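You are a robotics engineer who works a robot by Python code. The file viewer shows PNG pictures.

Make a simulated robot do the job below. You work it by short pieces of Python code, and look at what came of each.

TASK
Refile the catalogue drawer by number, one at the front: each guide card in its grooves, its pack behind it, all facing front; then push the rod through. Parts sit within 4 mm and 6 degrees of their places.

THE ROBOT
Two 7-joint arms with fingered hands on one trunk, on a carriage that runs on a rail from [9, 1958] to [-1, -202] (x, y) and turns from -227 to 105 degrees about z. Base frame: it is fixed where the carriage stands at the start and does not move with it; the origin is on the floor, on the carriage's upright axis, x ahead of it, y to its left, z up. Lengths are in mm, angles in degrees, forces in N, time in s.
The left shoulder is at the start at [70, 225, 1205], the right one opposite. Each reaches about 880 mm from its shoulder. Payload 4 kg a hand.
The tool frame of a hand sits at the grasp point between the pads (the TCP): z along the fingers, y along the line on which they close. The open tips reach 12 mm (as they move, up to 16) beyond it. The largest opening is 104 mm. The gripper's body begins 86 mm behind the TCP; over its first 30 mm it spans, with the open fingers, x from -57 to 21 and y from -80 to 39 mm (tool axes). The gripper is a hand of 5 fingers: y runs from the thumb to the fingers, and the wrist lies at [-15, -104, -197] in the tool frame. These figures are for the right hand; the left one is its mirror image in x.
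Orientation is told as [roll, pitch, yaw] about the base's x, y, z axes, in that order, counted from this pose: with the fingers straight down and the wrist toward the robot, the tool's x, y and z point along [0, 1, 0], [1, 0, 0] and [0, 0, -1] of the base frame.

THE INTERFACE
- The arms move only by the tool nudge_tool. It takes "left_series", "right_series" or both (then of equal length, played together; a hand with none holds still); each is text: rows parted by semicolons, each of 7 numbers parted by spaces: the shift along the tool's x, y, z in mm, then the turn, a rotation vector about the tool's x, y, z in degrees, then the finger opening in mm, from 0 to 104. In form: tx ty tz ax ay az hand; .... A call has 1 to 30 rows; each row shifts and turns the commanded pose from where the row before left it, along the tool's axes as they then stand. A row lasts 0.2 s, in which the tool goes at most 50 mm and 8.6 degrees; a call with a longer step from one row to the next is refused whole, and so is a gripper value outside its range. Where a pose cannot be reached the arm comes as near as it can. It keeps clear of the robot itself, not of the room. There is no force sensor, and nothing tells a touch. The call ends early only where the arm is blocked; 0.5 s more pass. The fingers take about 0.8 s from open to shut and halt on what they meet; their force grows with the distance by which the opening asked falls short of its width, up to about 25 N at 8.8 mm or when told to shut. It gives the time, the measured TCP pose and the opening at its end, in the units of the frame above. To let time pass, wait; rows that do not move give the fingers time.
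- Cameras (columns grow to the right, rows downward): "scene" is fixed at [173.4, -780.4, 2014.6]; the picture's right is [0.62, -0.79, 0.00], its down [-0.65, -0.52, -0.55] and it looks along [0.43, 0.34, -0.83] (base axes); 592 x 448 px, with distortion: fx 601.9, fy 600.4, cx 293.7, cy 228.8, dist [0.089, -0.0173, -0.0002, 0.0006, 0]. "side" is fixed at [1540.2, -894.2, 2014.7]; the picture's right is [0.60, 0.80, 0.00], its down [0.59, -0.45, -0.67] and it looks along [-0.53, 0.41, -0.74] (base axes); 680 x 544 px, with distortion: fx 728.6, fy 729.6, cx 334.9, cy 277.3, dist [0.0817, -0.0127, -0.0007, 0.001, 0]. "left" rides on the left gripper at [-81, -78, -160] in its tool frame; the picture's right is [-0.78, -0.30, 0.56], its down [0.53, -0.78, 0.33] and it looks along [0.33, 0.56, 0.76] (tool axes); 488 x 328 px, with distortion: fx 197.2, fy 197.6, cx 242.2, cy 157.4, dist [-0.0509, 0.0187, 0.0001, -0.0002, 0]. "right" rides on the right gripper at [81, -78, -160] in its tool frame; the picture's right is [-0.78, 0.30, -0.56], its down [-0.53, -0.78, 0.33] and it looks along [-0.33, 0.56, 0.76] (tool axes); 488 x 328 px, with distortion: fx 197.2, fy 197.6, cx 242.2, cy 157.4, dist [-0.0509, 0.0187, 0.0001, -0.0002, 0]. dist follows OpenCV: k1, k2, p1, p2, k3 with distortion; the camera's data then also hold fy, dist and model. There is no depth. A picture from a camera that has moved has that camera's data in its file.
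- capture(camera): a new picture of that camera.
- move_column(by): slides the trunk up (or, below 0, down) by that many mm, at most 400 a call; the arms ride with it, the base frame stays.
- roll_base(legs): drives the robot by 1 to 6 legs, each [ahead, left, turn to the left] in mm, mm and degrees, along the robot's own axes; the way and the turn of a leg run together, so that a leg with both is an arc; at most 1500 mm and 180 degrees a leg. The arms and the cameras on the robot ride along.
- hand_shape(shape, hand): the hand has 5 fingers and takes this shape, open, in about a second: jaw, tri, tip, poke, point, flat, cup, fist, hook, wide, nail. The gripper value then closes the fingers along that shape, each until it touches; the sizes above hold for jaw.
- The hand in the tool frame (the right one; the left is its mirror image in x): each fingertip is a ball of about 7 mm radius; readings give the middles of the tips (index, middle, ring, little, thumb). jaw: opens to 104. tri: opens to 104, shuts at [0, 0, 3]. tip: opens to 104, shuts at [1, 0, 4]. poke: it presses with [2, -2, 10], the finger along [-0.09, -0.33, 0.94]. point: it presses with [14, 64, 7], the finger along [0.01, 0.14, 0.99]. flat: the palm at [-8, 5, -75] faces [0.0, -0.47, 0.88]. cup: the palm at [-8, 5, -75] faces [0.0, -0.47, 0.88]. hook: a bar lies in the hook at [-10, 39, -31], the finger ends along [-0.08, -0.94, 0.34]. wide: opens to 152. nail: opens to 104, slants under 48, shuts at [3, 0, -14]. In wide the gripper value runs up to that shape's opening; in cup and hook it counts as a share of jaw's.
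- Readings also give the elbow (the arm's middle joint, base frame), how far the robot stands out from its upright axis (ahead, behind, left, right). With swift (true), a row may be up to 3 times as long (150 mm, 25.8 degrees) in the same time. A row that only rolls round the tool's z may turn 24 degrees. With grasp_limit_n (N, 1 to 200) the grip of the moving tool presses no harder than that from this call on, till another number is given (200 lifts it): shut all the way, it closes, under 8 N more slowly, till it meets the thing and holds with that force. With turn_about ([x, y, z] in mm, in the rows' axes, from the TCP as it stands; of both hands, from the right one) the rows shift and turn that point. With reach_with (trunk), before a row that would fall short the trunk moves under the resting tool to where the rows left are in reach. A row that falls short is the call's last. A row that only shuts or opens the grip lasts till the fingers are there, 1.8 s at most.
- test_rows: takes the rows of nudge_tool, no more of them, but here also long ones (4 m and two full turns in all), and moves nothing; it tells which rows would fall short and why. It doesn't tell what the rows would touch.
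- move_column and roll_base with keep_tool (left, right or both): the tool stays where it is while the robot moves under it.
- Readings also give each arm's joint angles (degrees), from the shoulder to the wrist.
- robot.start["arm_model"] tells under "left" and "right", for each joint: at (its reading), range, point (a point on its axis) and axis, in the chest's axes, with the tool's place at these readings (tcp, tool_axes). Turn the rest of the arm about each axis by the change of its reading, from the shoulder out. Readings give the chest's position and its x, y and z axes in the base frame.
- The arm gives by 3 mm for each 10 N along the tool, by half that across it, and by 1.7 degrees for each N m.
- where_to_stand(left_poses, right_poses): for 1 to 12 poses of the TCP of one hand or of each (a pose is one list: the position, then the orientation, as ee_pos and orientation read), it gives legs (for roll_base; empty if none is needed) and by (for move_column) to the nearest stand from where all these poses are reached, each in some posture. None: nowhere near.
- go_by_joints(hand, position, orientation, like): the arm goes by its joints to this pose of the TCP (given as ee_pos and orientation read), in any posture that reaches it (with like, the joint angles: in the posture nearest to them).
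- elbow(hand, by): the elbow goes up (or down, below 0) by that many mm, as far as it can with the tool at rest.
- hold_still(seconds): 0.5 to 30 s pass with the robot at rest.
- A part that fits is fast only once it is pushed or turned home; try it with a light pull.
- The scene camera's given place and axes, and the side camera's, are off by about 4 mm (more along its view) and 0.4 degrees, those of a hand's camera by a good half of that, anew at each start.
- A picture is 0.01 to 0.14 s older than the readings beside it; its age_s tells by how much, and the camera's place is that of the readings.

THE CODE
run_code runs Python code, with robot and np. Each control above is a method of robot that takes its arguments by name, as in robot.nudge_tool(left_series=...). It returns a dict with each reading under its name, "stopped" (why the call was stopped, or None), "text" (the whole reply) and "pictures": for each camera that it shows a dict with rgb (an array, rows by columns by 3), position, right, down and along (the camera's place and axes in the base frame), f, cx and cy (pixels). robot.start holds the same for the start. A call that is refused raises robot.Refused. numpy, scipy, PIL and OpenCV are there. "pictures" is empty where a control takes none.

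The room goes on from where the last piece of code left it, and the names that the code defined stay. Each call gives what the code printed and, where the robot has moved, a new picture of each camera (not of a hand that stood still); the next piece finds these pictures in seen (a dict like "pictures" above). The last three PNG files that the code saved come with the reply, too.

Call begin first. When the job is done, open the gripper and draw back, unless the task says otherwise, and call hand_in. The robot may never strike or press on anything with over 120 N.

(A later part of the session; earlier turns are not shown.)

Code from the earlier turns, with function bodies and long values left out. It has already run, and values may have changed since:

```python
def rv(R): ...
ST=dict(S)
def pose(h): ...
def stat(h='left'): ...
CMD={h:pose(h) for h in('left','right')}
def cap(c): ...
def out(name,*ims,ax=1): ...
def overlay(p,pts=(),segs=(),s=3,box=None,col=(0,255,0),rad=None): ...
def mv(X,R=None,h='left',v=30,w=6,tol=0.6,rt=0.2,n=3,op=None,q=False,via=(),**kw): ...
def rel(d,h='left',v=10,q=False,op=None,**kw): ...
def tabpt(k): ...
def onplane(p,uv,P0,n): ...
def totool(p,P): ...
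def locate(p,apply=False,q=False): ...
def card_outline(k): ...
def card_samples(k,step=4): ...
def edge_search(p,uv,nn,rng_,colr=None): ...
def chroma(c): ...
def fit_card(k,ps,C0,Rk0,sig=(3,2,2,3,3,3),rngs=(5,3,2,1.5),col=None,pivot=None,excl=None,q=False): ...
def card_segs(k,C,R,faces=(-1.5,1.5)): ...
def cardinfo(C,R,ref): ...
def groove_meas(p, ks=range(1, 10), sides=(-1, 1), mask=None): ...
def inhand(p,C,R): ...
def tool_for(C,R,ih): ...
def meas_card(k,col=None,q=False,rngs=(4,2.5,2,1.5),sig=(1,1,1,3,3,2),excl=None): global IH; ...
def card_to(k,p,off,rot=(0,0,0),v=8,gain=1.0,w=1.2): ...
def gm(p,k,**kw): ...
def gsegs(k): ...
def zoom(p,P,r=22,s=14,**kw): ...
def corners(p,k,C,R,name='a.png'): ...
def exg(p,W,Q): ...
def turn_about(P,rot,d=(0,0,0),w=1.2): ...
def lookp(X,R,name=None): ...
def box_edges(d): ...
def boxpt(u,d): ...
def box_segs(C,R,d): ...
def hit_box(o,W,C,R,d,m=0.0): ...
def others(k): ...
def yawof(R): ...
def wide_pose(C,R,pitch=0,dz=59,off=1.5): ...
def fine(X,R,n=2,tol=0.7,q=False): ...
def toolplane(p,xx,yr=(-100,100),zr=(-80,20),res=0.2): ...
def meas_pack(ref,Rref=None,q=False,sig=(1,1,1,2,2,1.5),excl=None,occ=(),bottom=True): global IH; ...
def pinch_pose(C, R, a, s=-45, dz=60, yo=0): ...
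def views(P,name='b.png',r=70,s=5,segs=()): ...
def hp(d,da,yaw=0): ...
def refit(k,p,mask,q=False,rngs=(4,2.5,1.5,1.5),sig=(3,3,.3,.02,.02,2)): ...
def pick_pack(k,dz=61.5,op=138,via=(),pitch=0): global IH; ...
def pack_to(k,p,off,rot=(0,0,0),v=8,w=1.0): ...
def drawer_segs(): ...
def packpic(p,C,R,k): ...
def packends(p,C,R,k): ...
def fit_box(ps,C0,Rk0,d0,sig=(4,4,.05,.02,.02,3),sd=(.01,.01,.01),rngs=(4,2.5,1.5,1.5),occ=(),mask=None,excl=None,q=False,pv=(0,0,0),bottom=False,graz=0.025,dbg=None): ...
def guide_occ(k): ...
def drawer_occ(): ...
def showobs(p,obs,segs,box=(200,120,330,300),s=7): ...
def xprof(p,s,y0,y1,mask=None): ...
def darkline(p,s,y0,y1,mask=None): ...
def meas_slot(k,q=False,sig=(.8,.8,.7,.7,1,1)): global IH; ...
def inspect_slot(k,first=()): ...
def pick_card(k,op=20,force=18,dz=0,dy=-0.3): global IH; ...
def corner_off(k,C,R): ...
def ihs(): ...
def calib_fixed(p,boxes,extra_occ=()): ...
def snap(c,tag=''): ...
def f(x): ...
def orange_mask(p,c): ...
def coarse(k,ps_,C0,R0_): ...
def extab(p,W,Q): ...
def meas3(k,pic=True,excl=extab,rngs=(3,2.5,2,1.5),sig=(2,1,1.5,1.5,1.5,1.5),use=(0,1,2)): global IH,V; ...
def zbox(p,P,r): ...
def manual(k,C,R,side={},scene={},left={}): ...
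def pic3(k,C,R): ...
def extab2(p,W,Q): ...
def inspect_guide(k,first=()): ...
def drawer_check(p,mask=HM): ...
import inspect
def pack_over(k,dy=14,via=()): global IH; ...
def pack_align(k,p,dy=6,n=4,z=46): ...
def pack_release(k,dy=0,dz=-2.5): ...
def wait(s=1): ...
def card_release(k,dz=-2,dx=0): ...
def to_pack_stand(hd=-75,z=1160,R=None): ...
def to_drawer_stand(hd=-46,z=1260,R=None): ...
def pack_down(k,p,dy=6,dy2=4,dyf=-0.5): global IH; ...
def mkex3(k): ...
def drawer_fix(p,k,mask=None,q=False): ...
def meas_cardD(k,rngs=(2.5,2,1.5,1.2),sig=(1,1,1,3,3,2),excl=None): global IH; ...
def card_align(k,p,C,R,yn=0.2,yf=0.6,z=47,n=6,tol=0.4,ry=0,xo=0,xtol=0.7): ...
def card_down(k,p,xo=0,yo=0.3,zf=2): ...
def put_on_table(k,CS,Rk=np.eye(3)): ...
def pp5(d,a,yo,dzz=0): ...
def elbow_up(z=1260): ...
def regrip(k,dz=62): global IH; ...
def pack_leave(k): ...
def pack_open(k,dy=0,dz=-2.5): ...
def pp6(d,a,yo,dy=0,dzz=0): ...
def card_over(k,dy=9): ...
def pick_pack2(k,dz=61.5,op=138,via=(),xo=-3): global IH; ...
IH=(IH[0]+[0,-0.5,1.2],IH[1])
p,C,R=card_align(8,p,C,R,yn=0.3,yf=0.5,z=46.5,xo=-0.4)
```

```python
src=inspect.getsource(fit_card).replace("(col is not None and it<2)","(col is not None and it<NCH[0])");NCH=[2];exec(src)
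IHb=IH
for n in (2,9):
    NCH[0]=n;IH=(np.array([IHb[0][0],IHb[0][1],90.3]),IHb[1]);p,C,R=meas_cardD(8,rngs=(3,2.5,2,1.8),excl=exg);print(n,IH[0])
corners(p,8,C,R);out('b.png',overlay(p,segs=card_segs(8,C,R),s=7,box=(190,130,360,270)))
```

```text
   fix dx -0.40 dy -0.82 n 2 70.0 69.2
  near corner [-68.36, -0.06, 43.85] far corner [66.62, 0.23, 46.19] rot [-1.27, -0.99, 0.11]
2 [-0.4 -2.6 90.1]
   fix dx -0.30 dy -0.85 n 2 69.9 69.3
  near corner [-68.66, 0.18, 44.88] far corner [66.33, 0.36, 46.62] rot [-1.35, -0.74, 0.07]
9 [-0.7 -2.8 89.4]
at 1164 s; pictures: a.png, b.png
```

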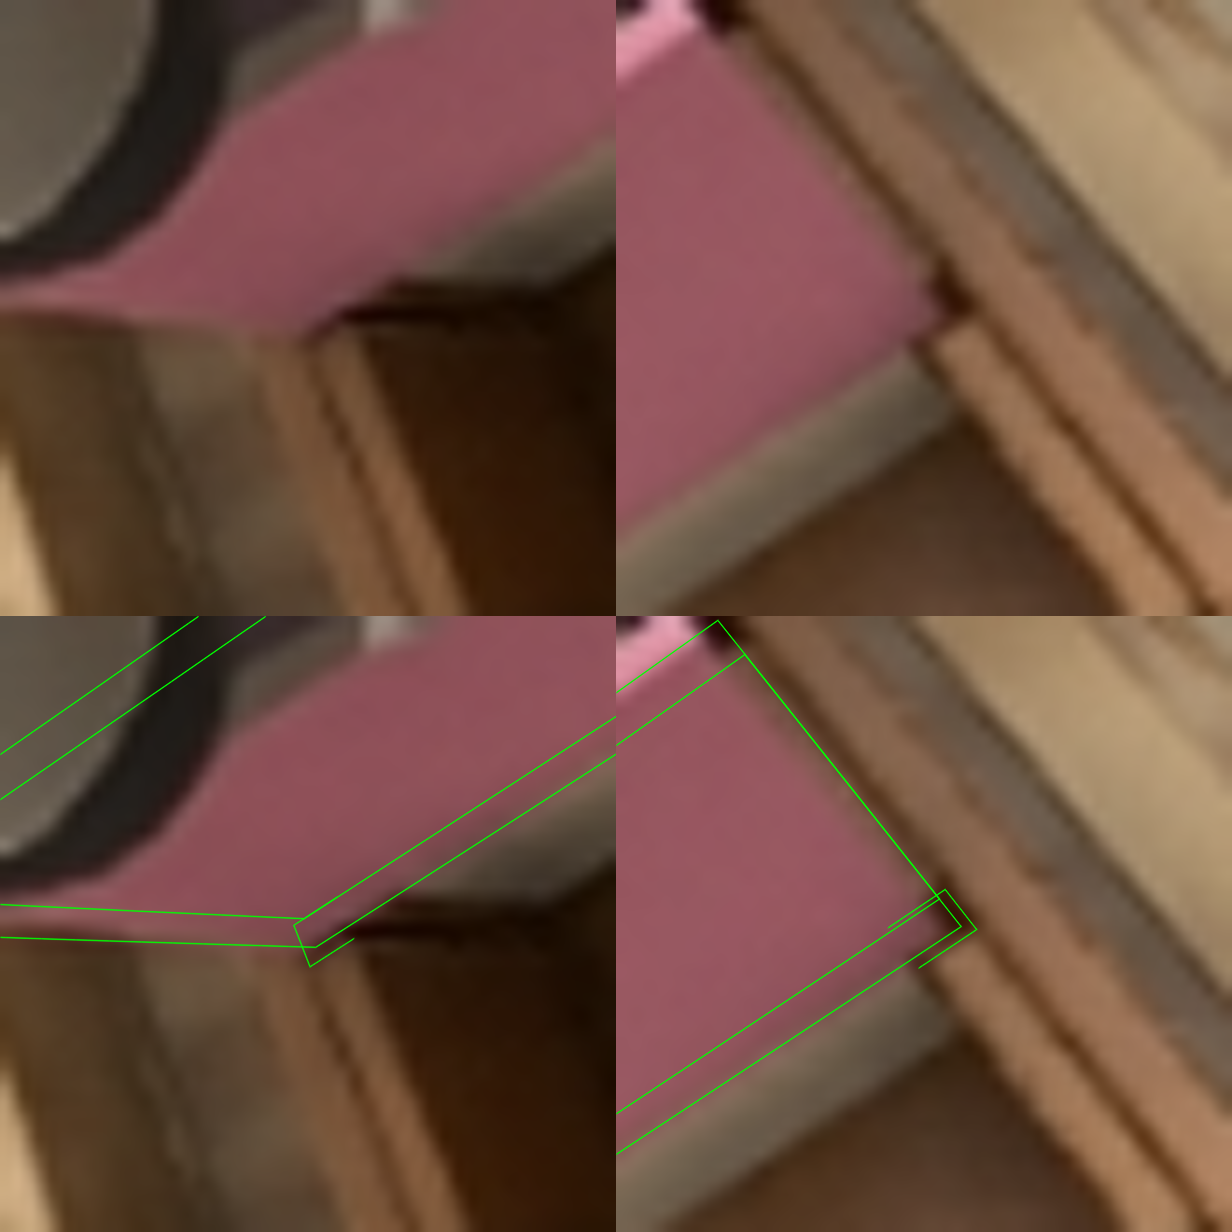

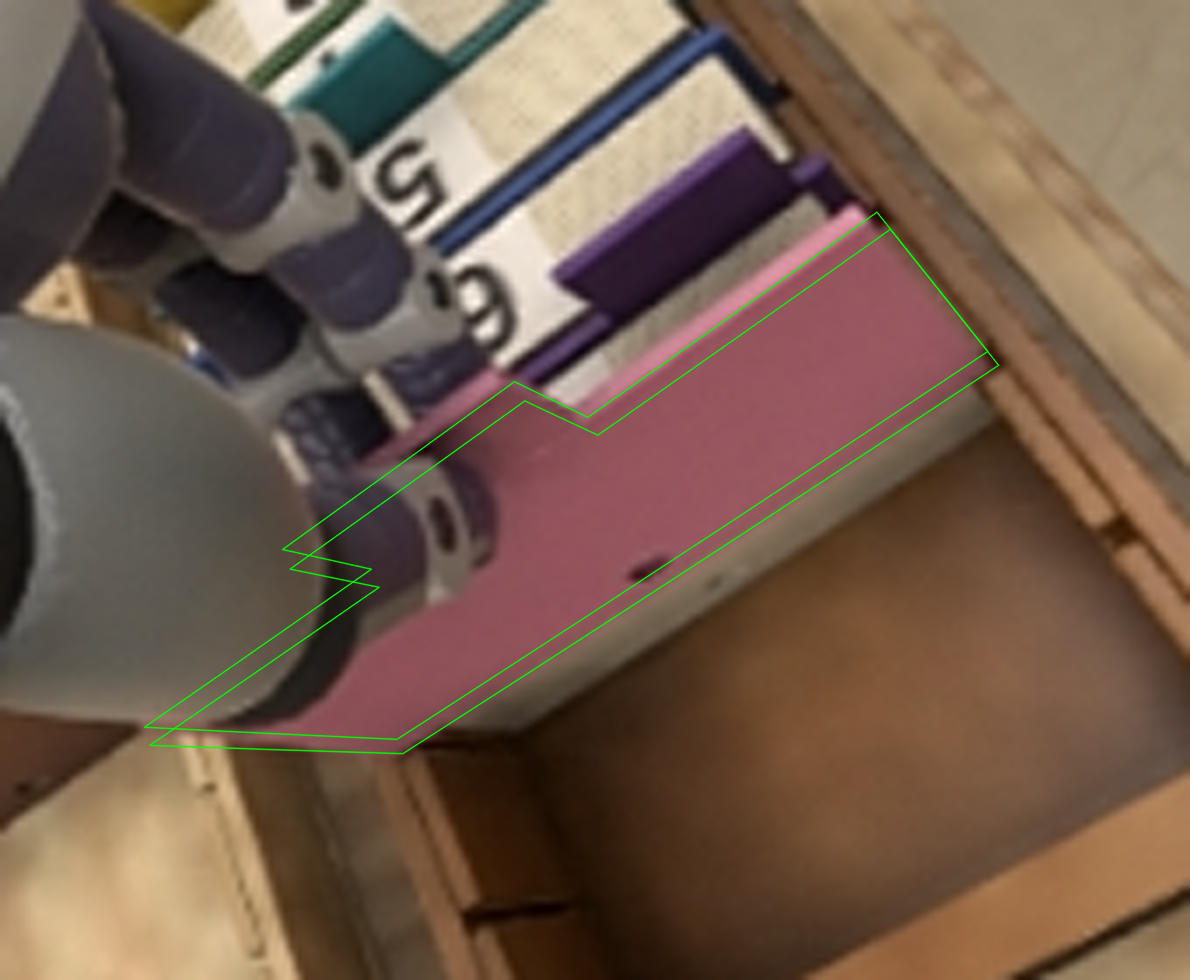

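```python
chroma0=chroma
def chromaBG(c):
    c=np.array(c,float);c0=(c[2]-c[1])/c.sum()
    def f(prof):
        v=(prof[...,2]-prof[...,1])/np.maximum(prof.sum(-1),30);return -np.minimum(np.abs(v-c0),0.12)*800
    return f
chroma=chromaBG;NCH[0]=9
IH=(np.array([IHb[0][0],IHb[0][1],89]),IHb[1])
for i in range(2):
    p,C,R=meas_cardD(8,rngs=(4,3,2.5,2),excl=exg,sig=(2,1.5,2,3,3,2));print(IH[0])
corners(p,8,C,R);out('b.png',overlay(p,segs=card_segs(8,C,R),s=7,box=(190,130,360,270)))
```

```text
fix dx -0.40 dy -0.78 n 2 69.9 69.1
  near corner [-68.42, 0.61, 47.09] far corner [66.58, 1.04, 48.29] rot [0.6, -0.51, 0.19]
[-0.6 -3.3 87.2]
   fix dx -0.40 dy -1.08 n 2 70.0 69.2
  near corner [-68.47, 0.85, 47.49] far corner [66.53, 0.94, 48.63] rot [0.71, -0.48, 0.04]
[-0.6 -3.4 87.1]
at 1164 s; pictures: a.png, b.png
```

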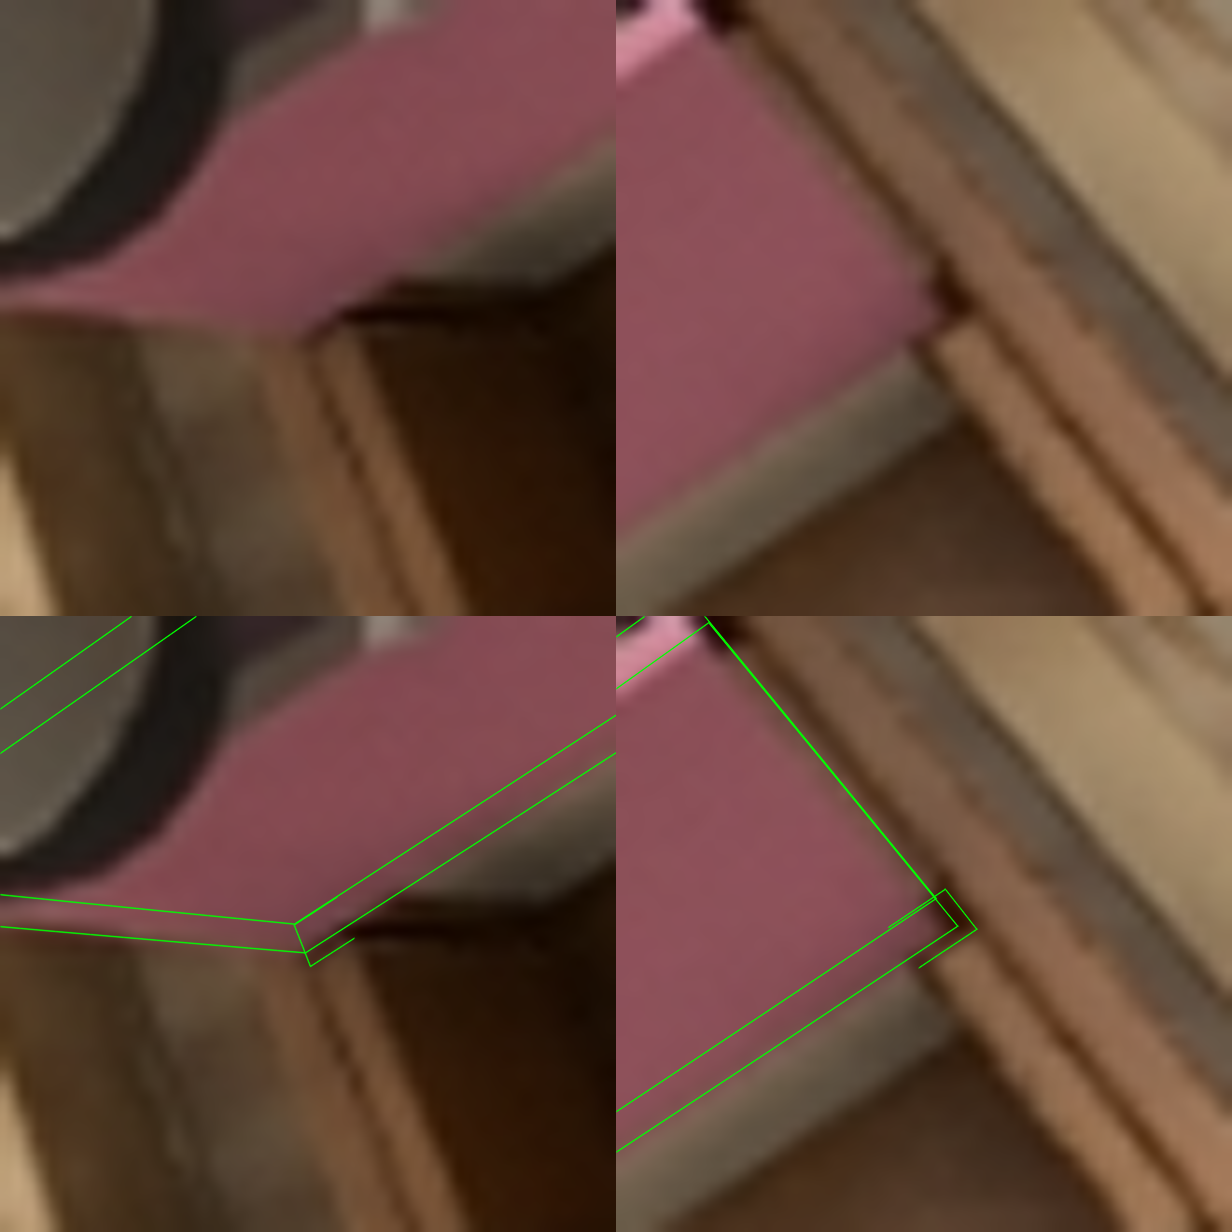

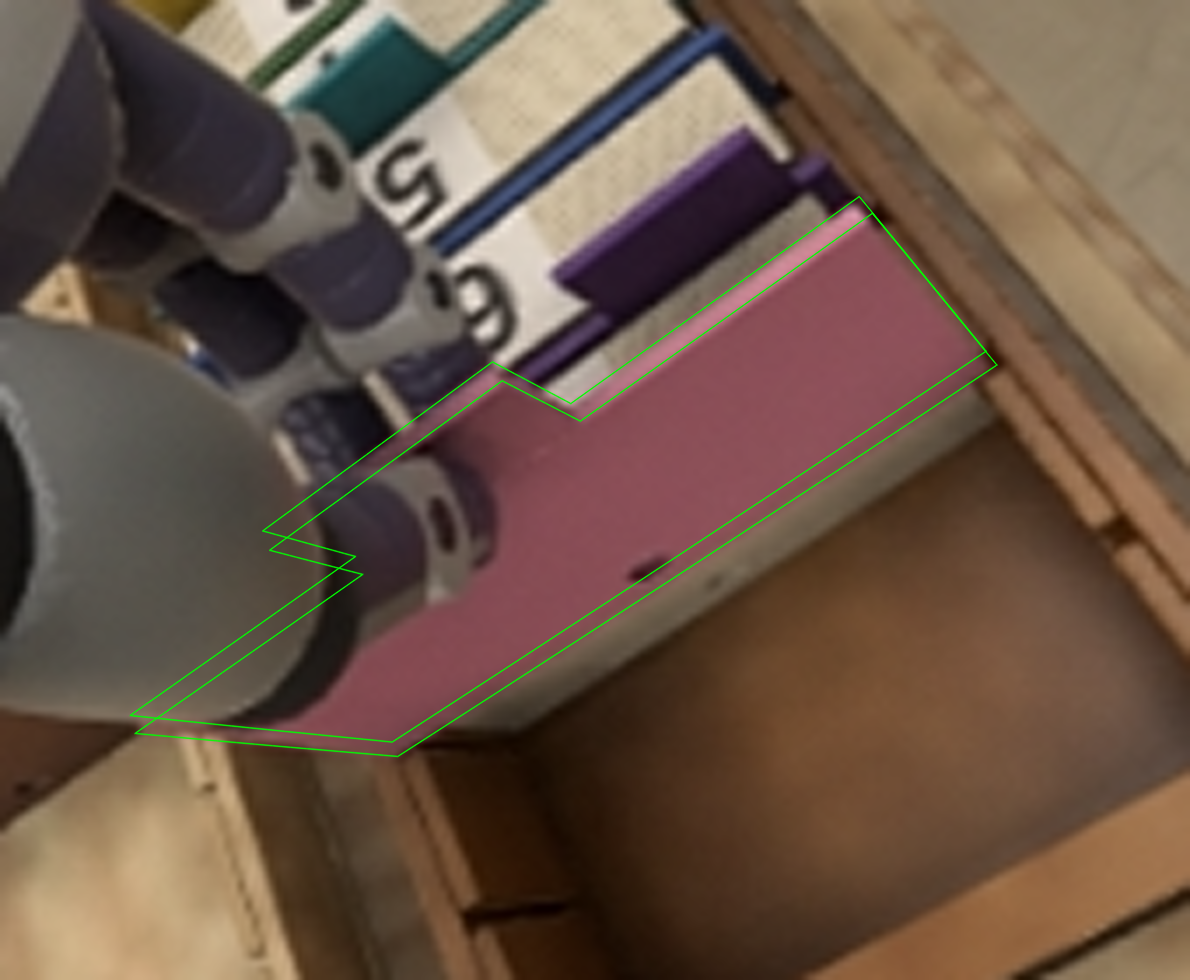

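```python
rel([0,-0.1,-5.5],v=2,q=True);wait(0.9);IH_=IH;p,C,R=meas_cardD(8,excl=exg,rngs=(3,2.5,2,2),sig=(2,1.5,2,3,3,2));corners(p,8,C,R);print(IH_[0],IH[0],np.degrees(rv(IH[1]@IH_[1].T)),ST['left_fingertips'])
```

```text
fix dx -0.50 dy -0.88 n 2 70.0 69.0
  near corner [-68.0, 0.83, 43.05] far corner [66.93, 0.73, 47.39] rot [1.27, -1.84, -0.02]
[-0.6 -3.4 87.1] [ 1.4 -4.1 87.1] [0.8 1.3 0. ] [[-8.4, 6.7, 3.1], [9.1, 5.6, 2.3], [25.3, -3.5, -65.5], [36.8, -5.4, -70.5], [-0.3, -6.0, 2.3]]
at 1165 s; pictures: scene, side, a.png
```

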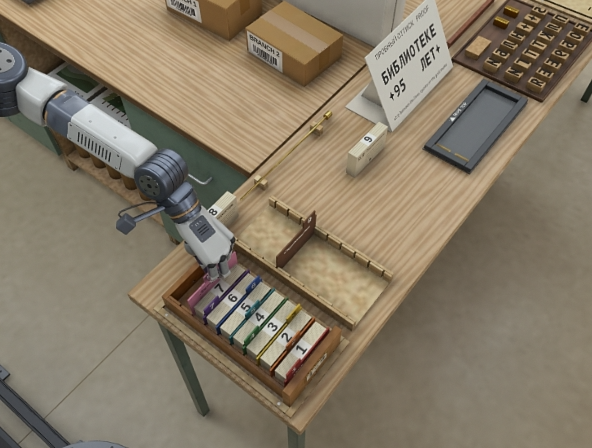

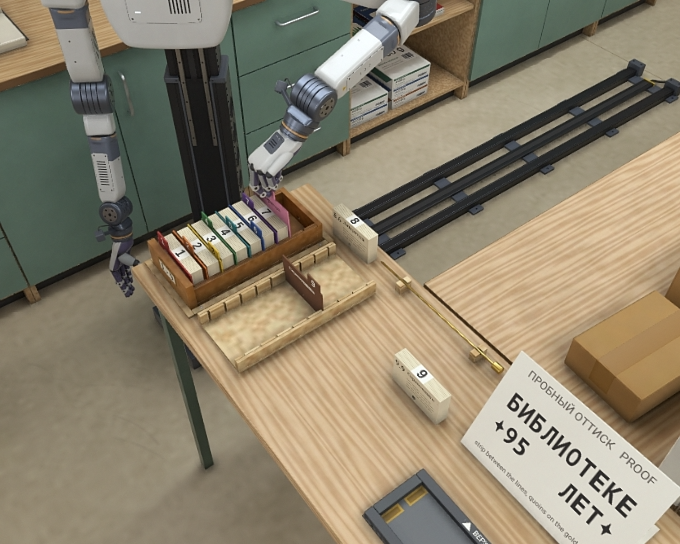

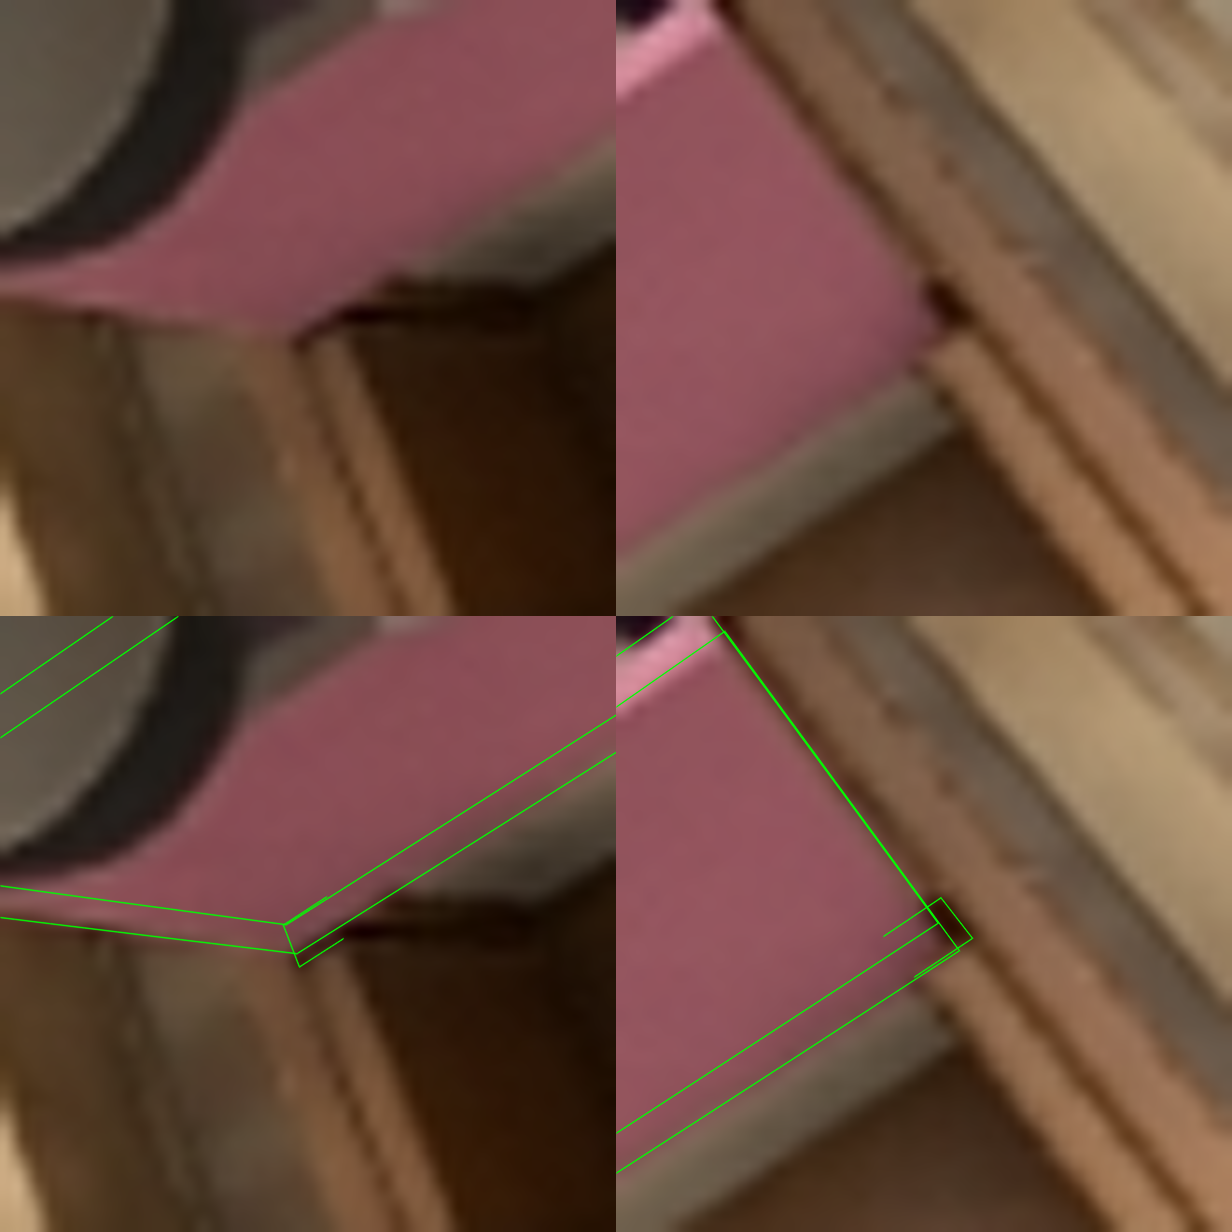

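```python
def mc(k): 
    p,C,R=meas_cardD(k,excl=exg,rngs=(3,2.5,2,2),sig=(2,1.5,2,3,3,2));print('   TCP',p['X'],'IH',IH[0]);return p,C,R
P=C+R@np.array([-67.5,0,-3]);turn_about(P,[0,-1.2,0],d=(0,0,1.0),w=0.8);p,C,R=mc(8)
e=corner_off(8,C,R);dy=1.7-e[1,1];dx=65.6-e[1,0];print(dx,dy)
P=C+R@np.array([-67.5,0,-3]);turn_about(P,[0,0,np.degrees(dy/135)],d=(np.clip(dx,-1.5,1),0,0),w=0.8);p,C,R=mc(8)
corners(p,8,C,R)
```

```text
fix dx -0.50 dy -0.90 n 2 70.0 69.0
  near corner [-68.07, 0.76, 42.04] far corner [66.82, 0.82, 47.47] rot [1.33, -2.31, 0.05]
   TCP [ 521.1 -298.   996.8] IH [ 0.1 -3.9 87.5]
-1.2228246754832384 0.882401484486488
   fix dx -0.05 dy -0.68 n 2 69.7 69.6
  near corner [-68.22, 0.65, 41.27] far corner [66.64, 0.81, 47.42] rot [0.75, -2.61, 0.08]
   TCP [ 520.3 -297.2  996.8] IH [ 0.8 -3.2 88. ]
at 1168 s; pictures: scene, side, a.png
```

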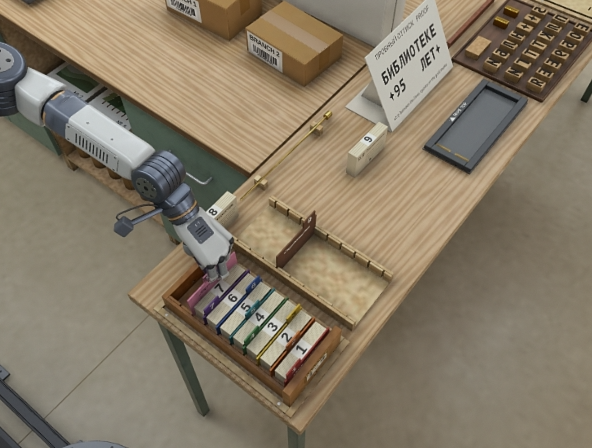

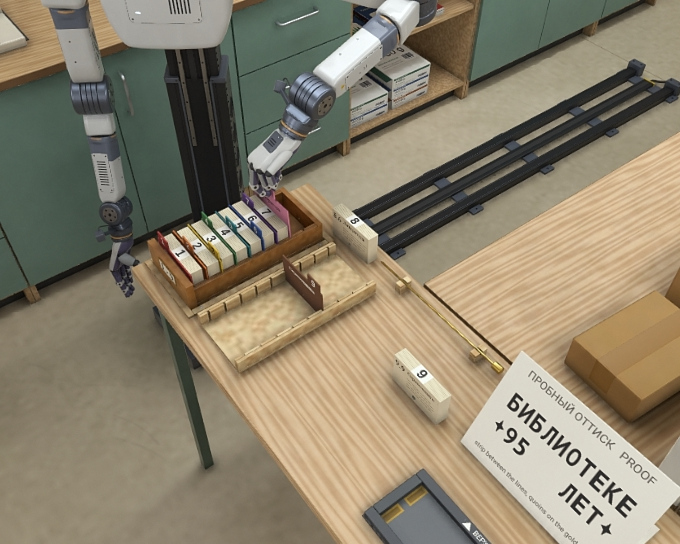

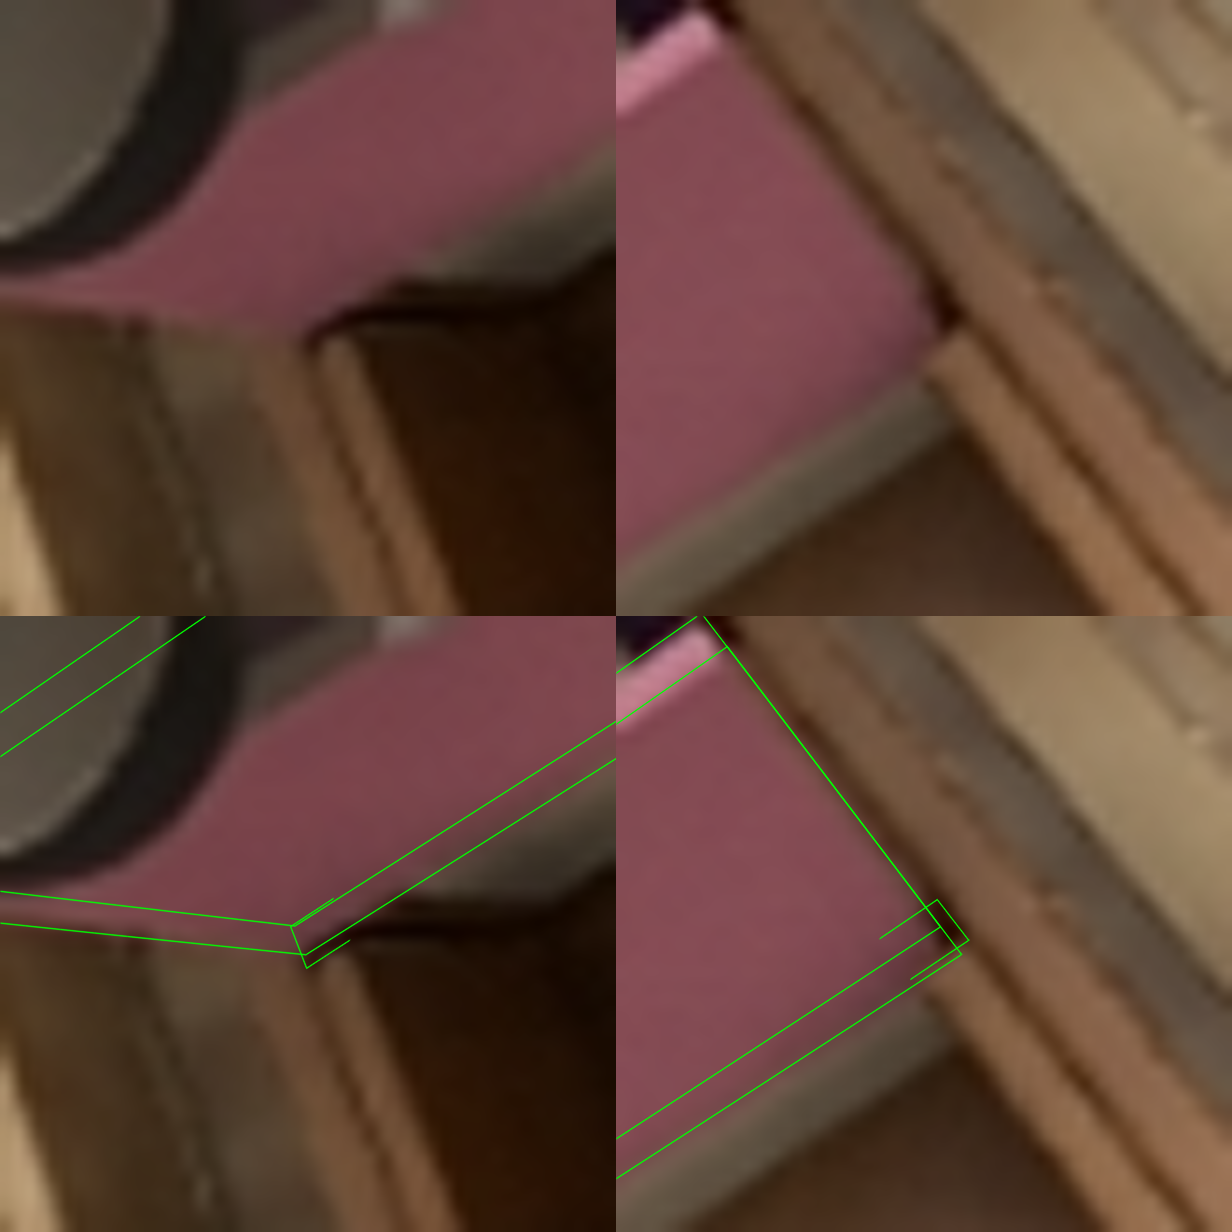

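```python
print(CMD['left'][0],pose('left')[0])
rel([0,0,3],v=1.5,q=True);wait(0.8);p,C,R=mc(8);corners(p,8,C,R)
```

```text
[ 521.3 -297.   995.6] [ 518.3 -299.4  997. ]
   fix dx -0.25 dy -1.02 n 2 69.8 69.3
  near corner [-68.36, 1.39, 43.59] far corner [66.57, 0.85, 47.83] rot [0.36, -1.8, -0.22]
   TCP [ 521.3 -296.5  998.2] IH [-0.3 -2.6 87.9]
at 1170 s; pictures: scene, side, a.png
```

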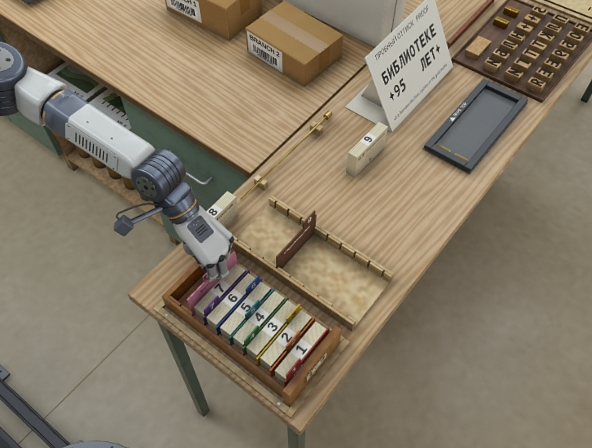

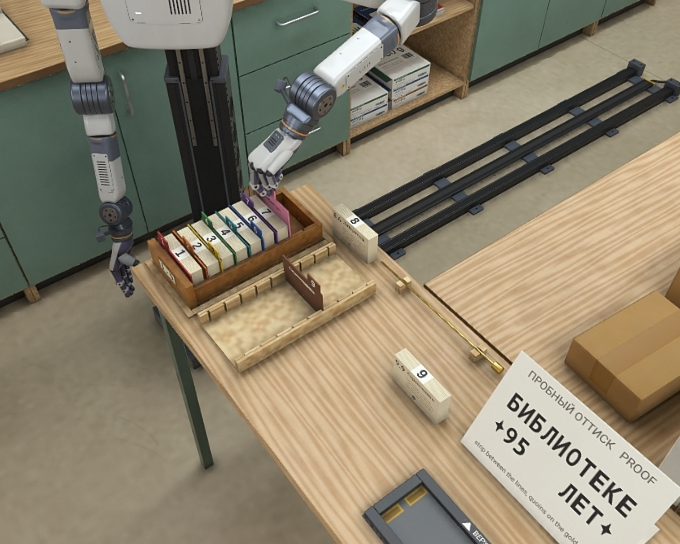

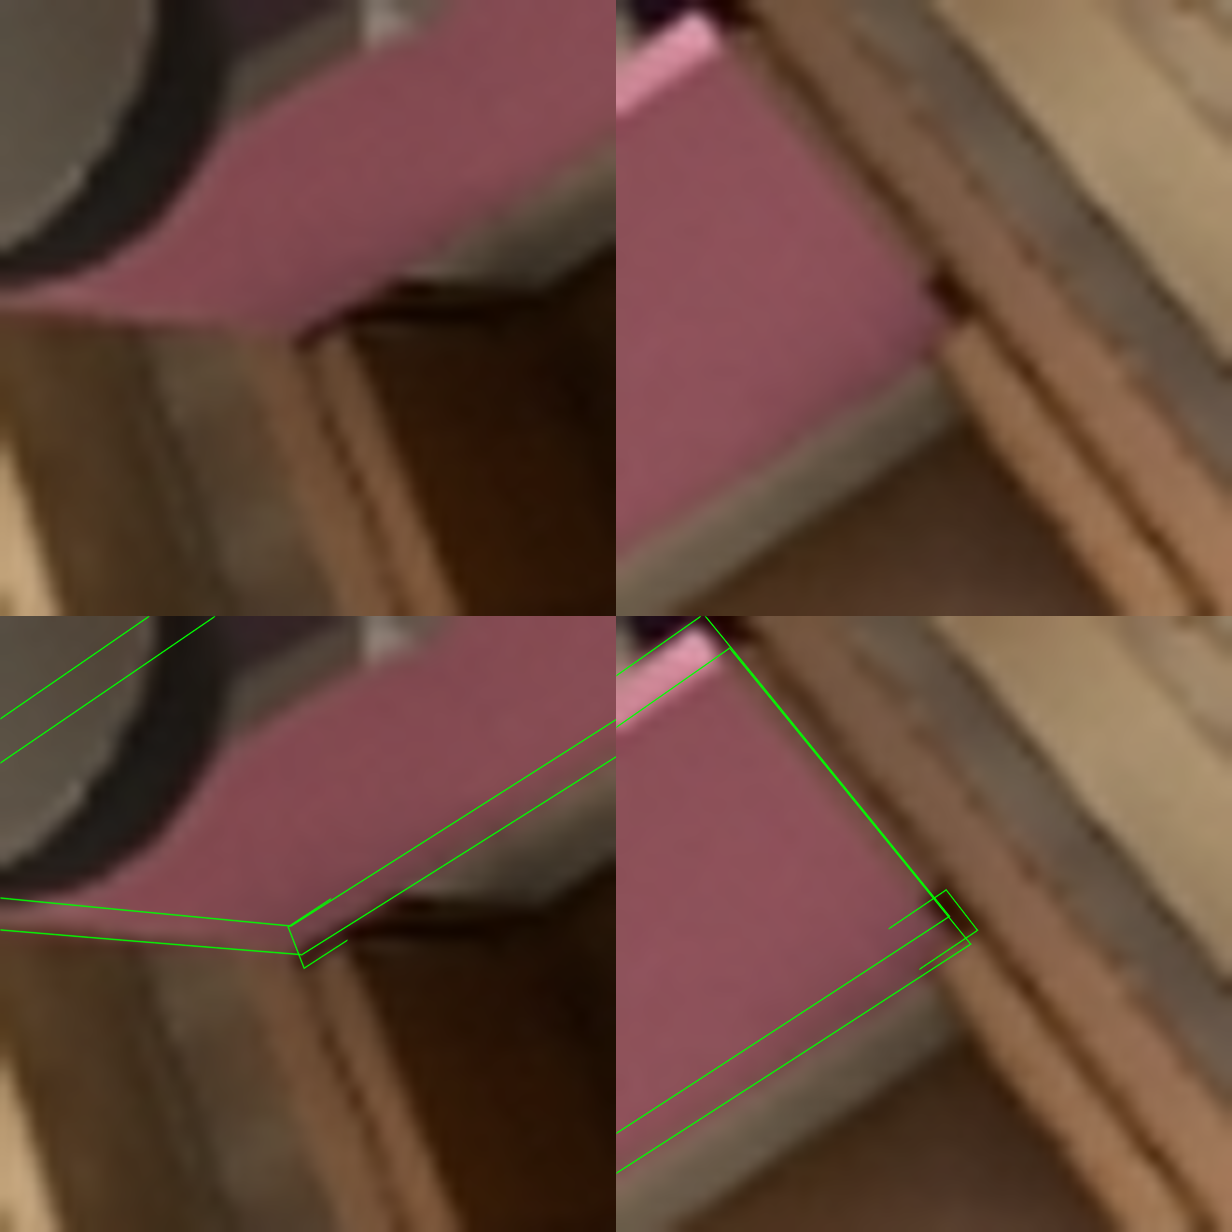

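```python
P=C+R@np.array([-67.5,0,-3]);turn_about(P,[0,-1.5,0],d=(0,0,0.3),w=0.8);p,C,R=mc(8);corners(p,8,C,R)
```

```text
fix dx -0.20 dy -0.80 n 2 69.9 69.5
  near corner [-68.04, 1.79, 43.55] far corner [66.71, 0.22, 51.74] rot [0.11, -3.48, -0.66]
   TCP [ 518.9 -296.4  999.8] IH [ 0.1 -2.5 87.8]
at 1171 s; pictures: scene, side, a.png
```

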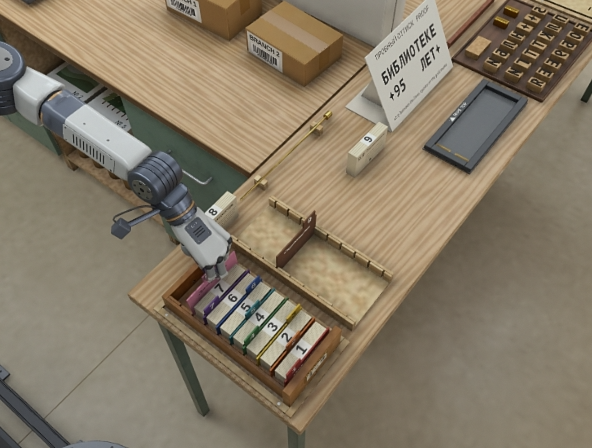

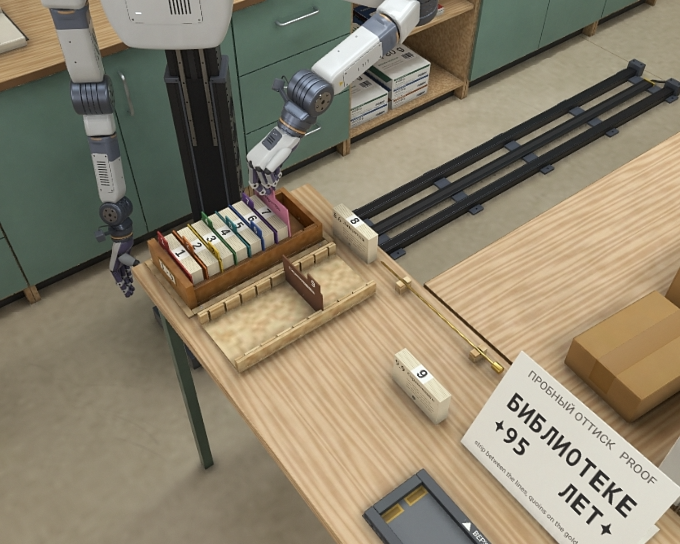

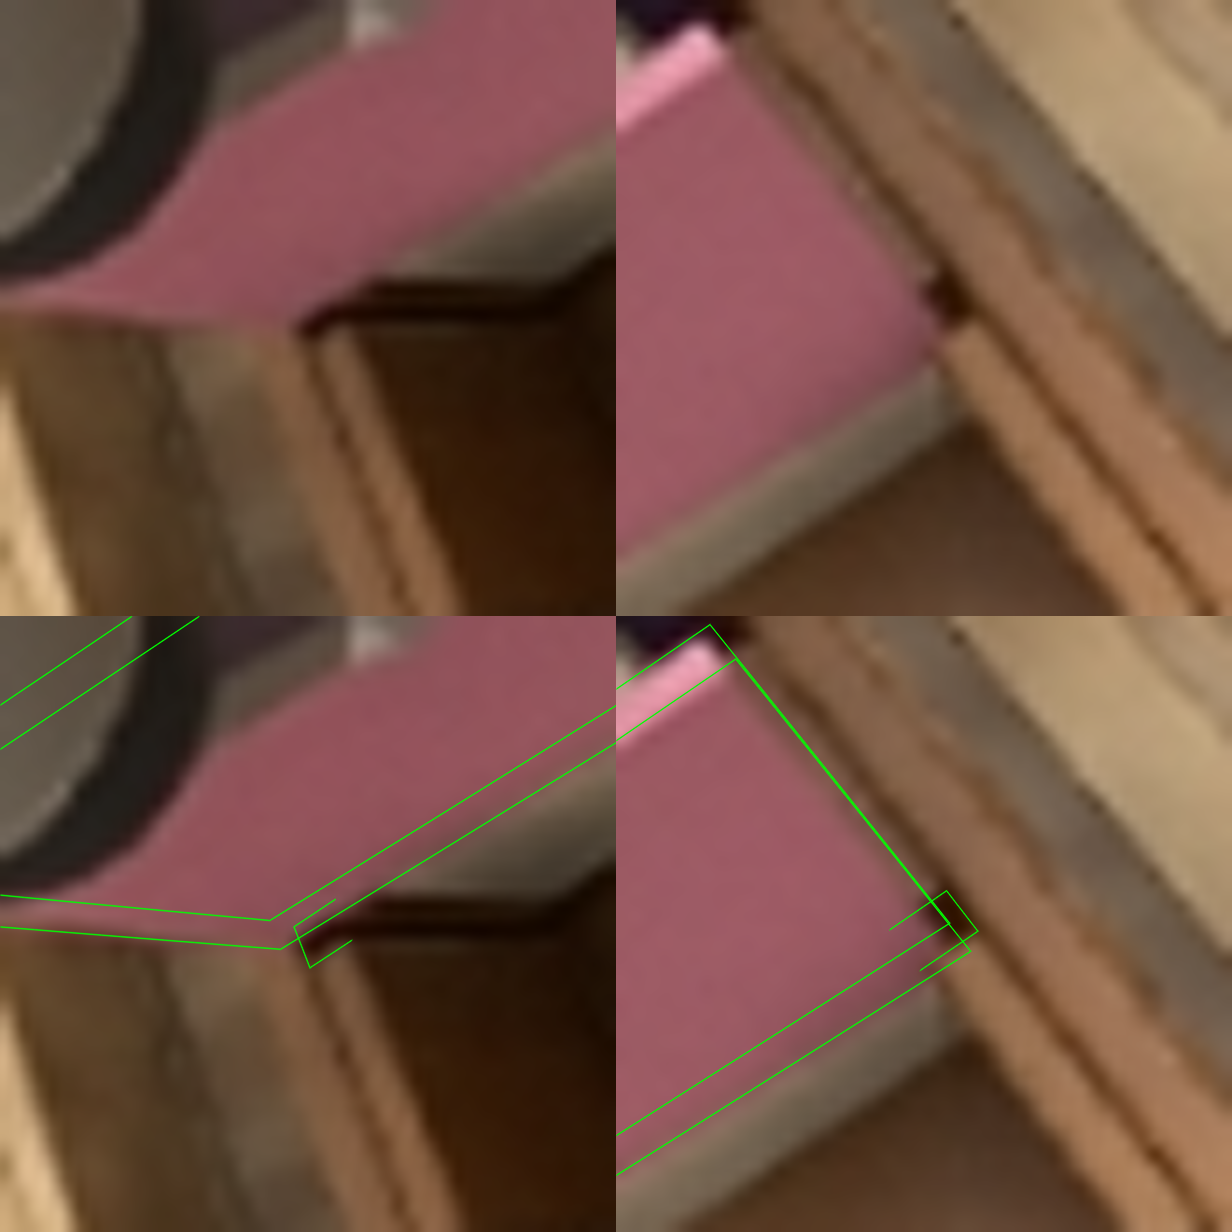

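```python
for i in range(4):
    e=corner_off(8,C,R);dy=1.75-e[1,1];dx=66.0-e[1,0];dz=48.8-e[1,2]
    if abs(dy)<0.3 and abs(dx)<0.6 and abs(dz)<1: break
    P=C+R@np.array([-67.5,0,-3]);turn_about(P,[0,-np.degrees(dz/135)*0.9,np.degrees(dy/135)*0.85],d=(np.clip(dx*0.8,-1,1),0,0),w=0.8);p,C,R=mc(8)
corners(p,8,C,R)
```

```text
fix dx -0.20 dy -0.60 n 2 69.7 69.3
  near corner [-68.0, 1.69, 43.03] far corner [66.86, 0.28, 49.0] rot [-0.02, -2.54, -0.6]
   TCP [ 520.7 -296.5  998.2] IH [ 0.1 -2.4 87.7]
   fix dx -0.55 dy -0.90 n 2 70.1 69.0
  near corner [-68.81, 1.41, 42.74] far corner [66.07, 0.5, 48.44] rot [-0.36, -2.42, -0.4]
   TCP [ 520.  -295.7  998.2] IH [ 0.1 -1.6 88.1]
   fix dx -0.20 dy -1.12 n 2 69.8 69.4
  near corner [-69.91, 1.21, 42.52] far corner [65.04, 1.75, 46.09] rot [0.24, -1.51, 0.23]
   TCP [ 520.1 -295.7  998.2] IH [-1.1 -2.  89.4]
   fix dx -0.20 dy -0.95 n 2 69.7 69.3
  near corner [-69.36, 0.15, 40.28] far corner [65.47, 2.53, 46.48] rot [0.28, -2.63, 1.02]
   TCP [ 519.5 -295.   999.1] IH [-1.8 -1.4 91.2]
at 1177 s; pictures: scene, side, a.png
```

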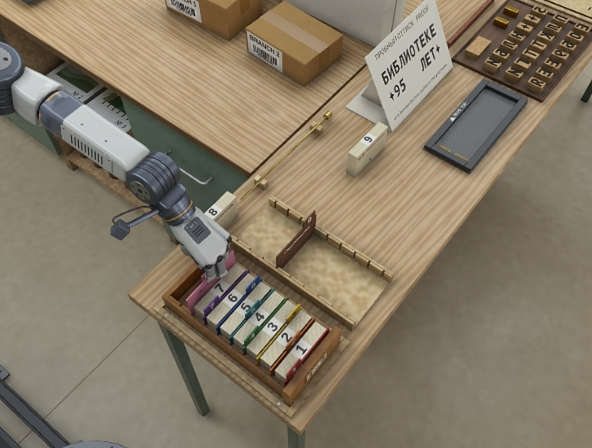

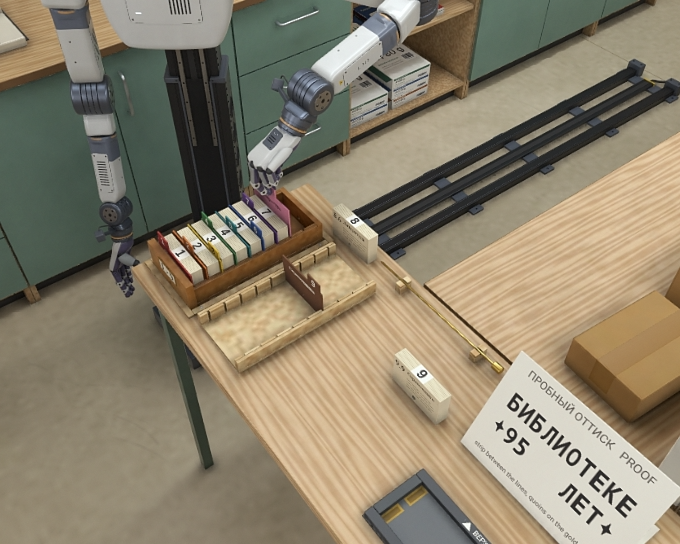

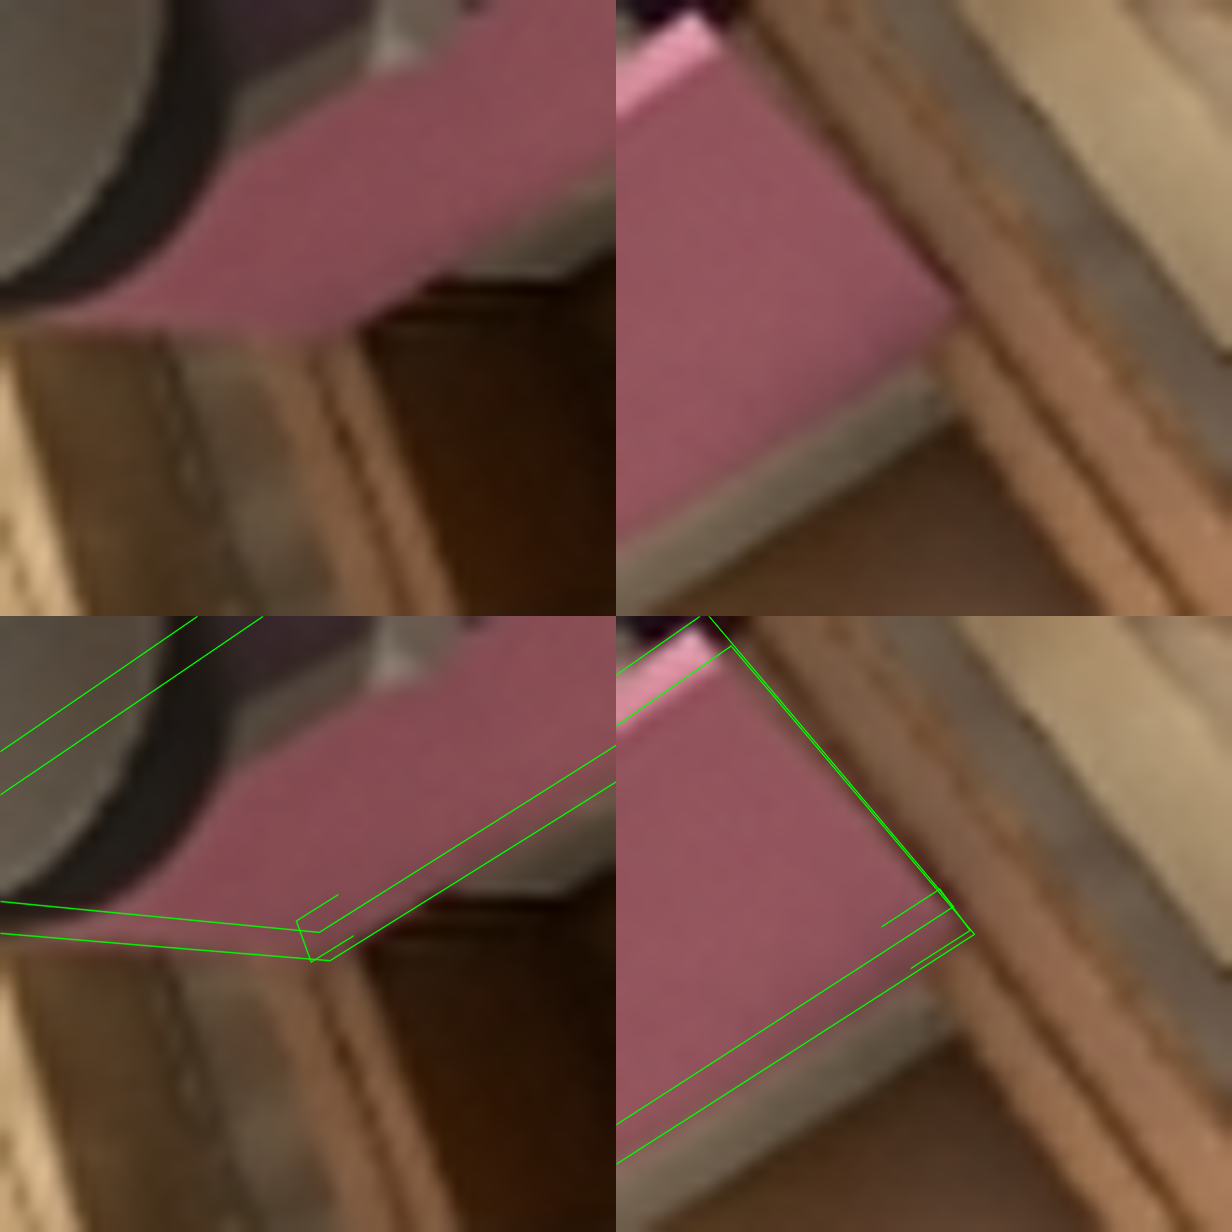

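```python
P=C+R@np.array([-67.5,0,-3]);turn_about(P,[0,1.6,-0.15],d=(0.4,0,0),w=0.8);p,C,R=mc(8);corners(p,8,C,R);print(ST['left_fingertips'])
```

```text
fix dx -0.30 dy -0.98 n 2 69.9 69.3
  near corner [-69.18, 0.79, 44.72] far corner [65.81, 1.65, 45.33] rot [-0.8, -0.26, 0.36]
   TCP [ 521.8 -295.4  997.7] IH [-1.7 -1.6 88.1]
[[-9.0, 6.9, 3.8], [10.1, 4.4, 3.7], [25.3, -3.5, -65.5], [36.8, -5.4, -70.5], [-0.1, -7.4, 2.8]]
at 1179 s; pictures: scene, side, a.png
```

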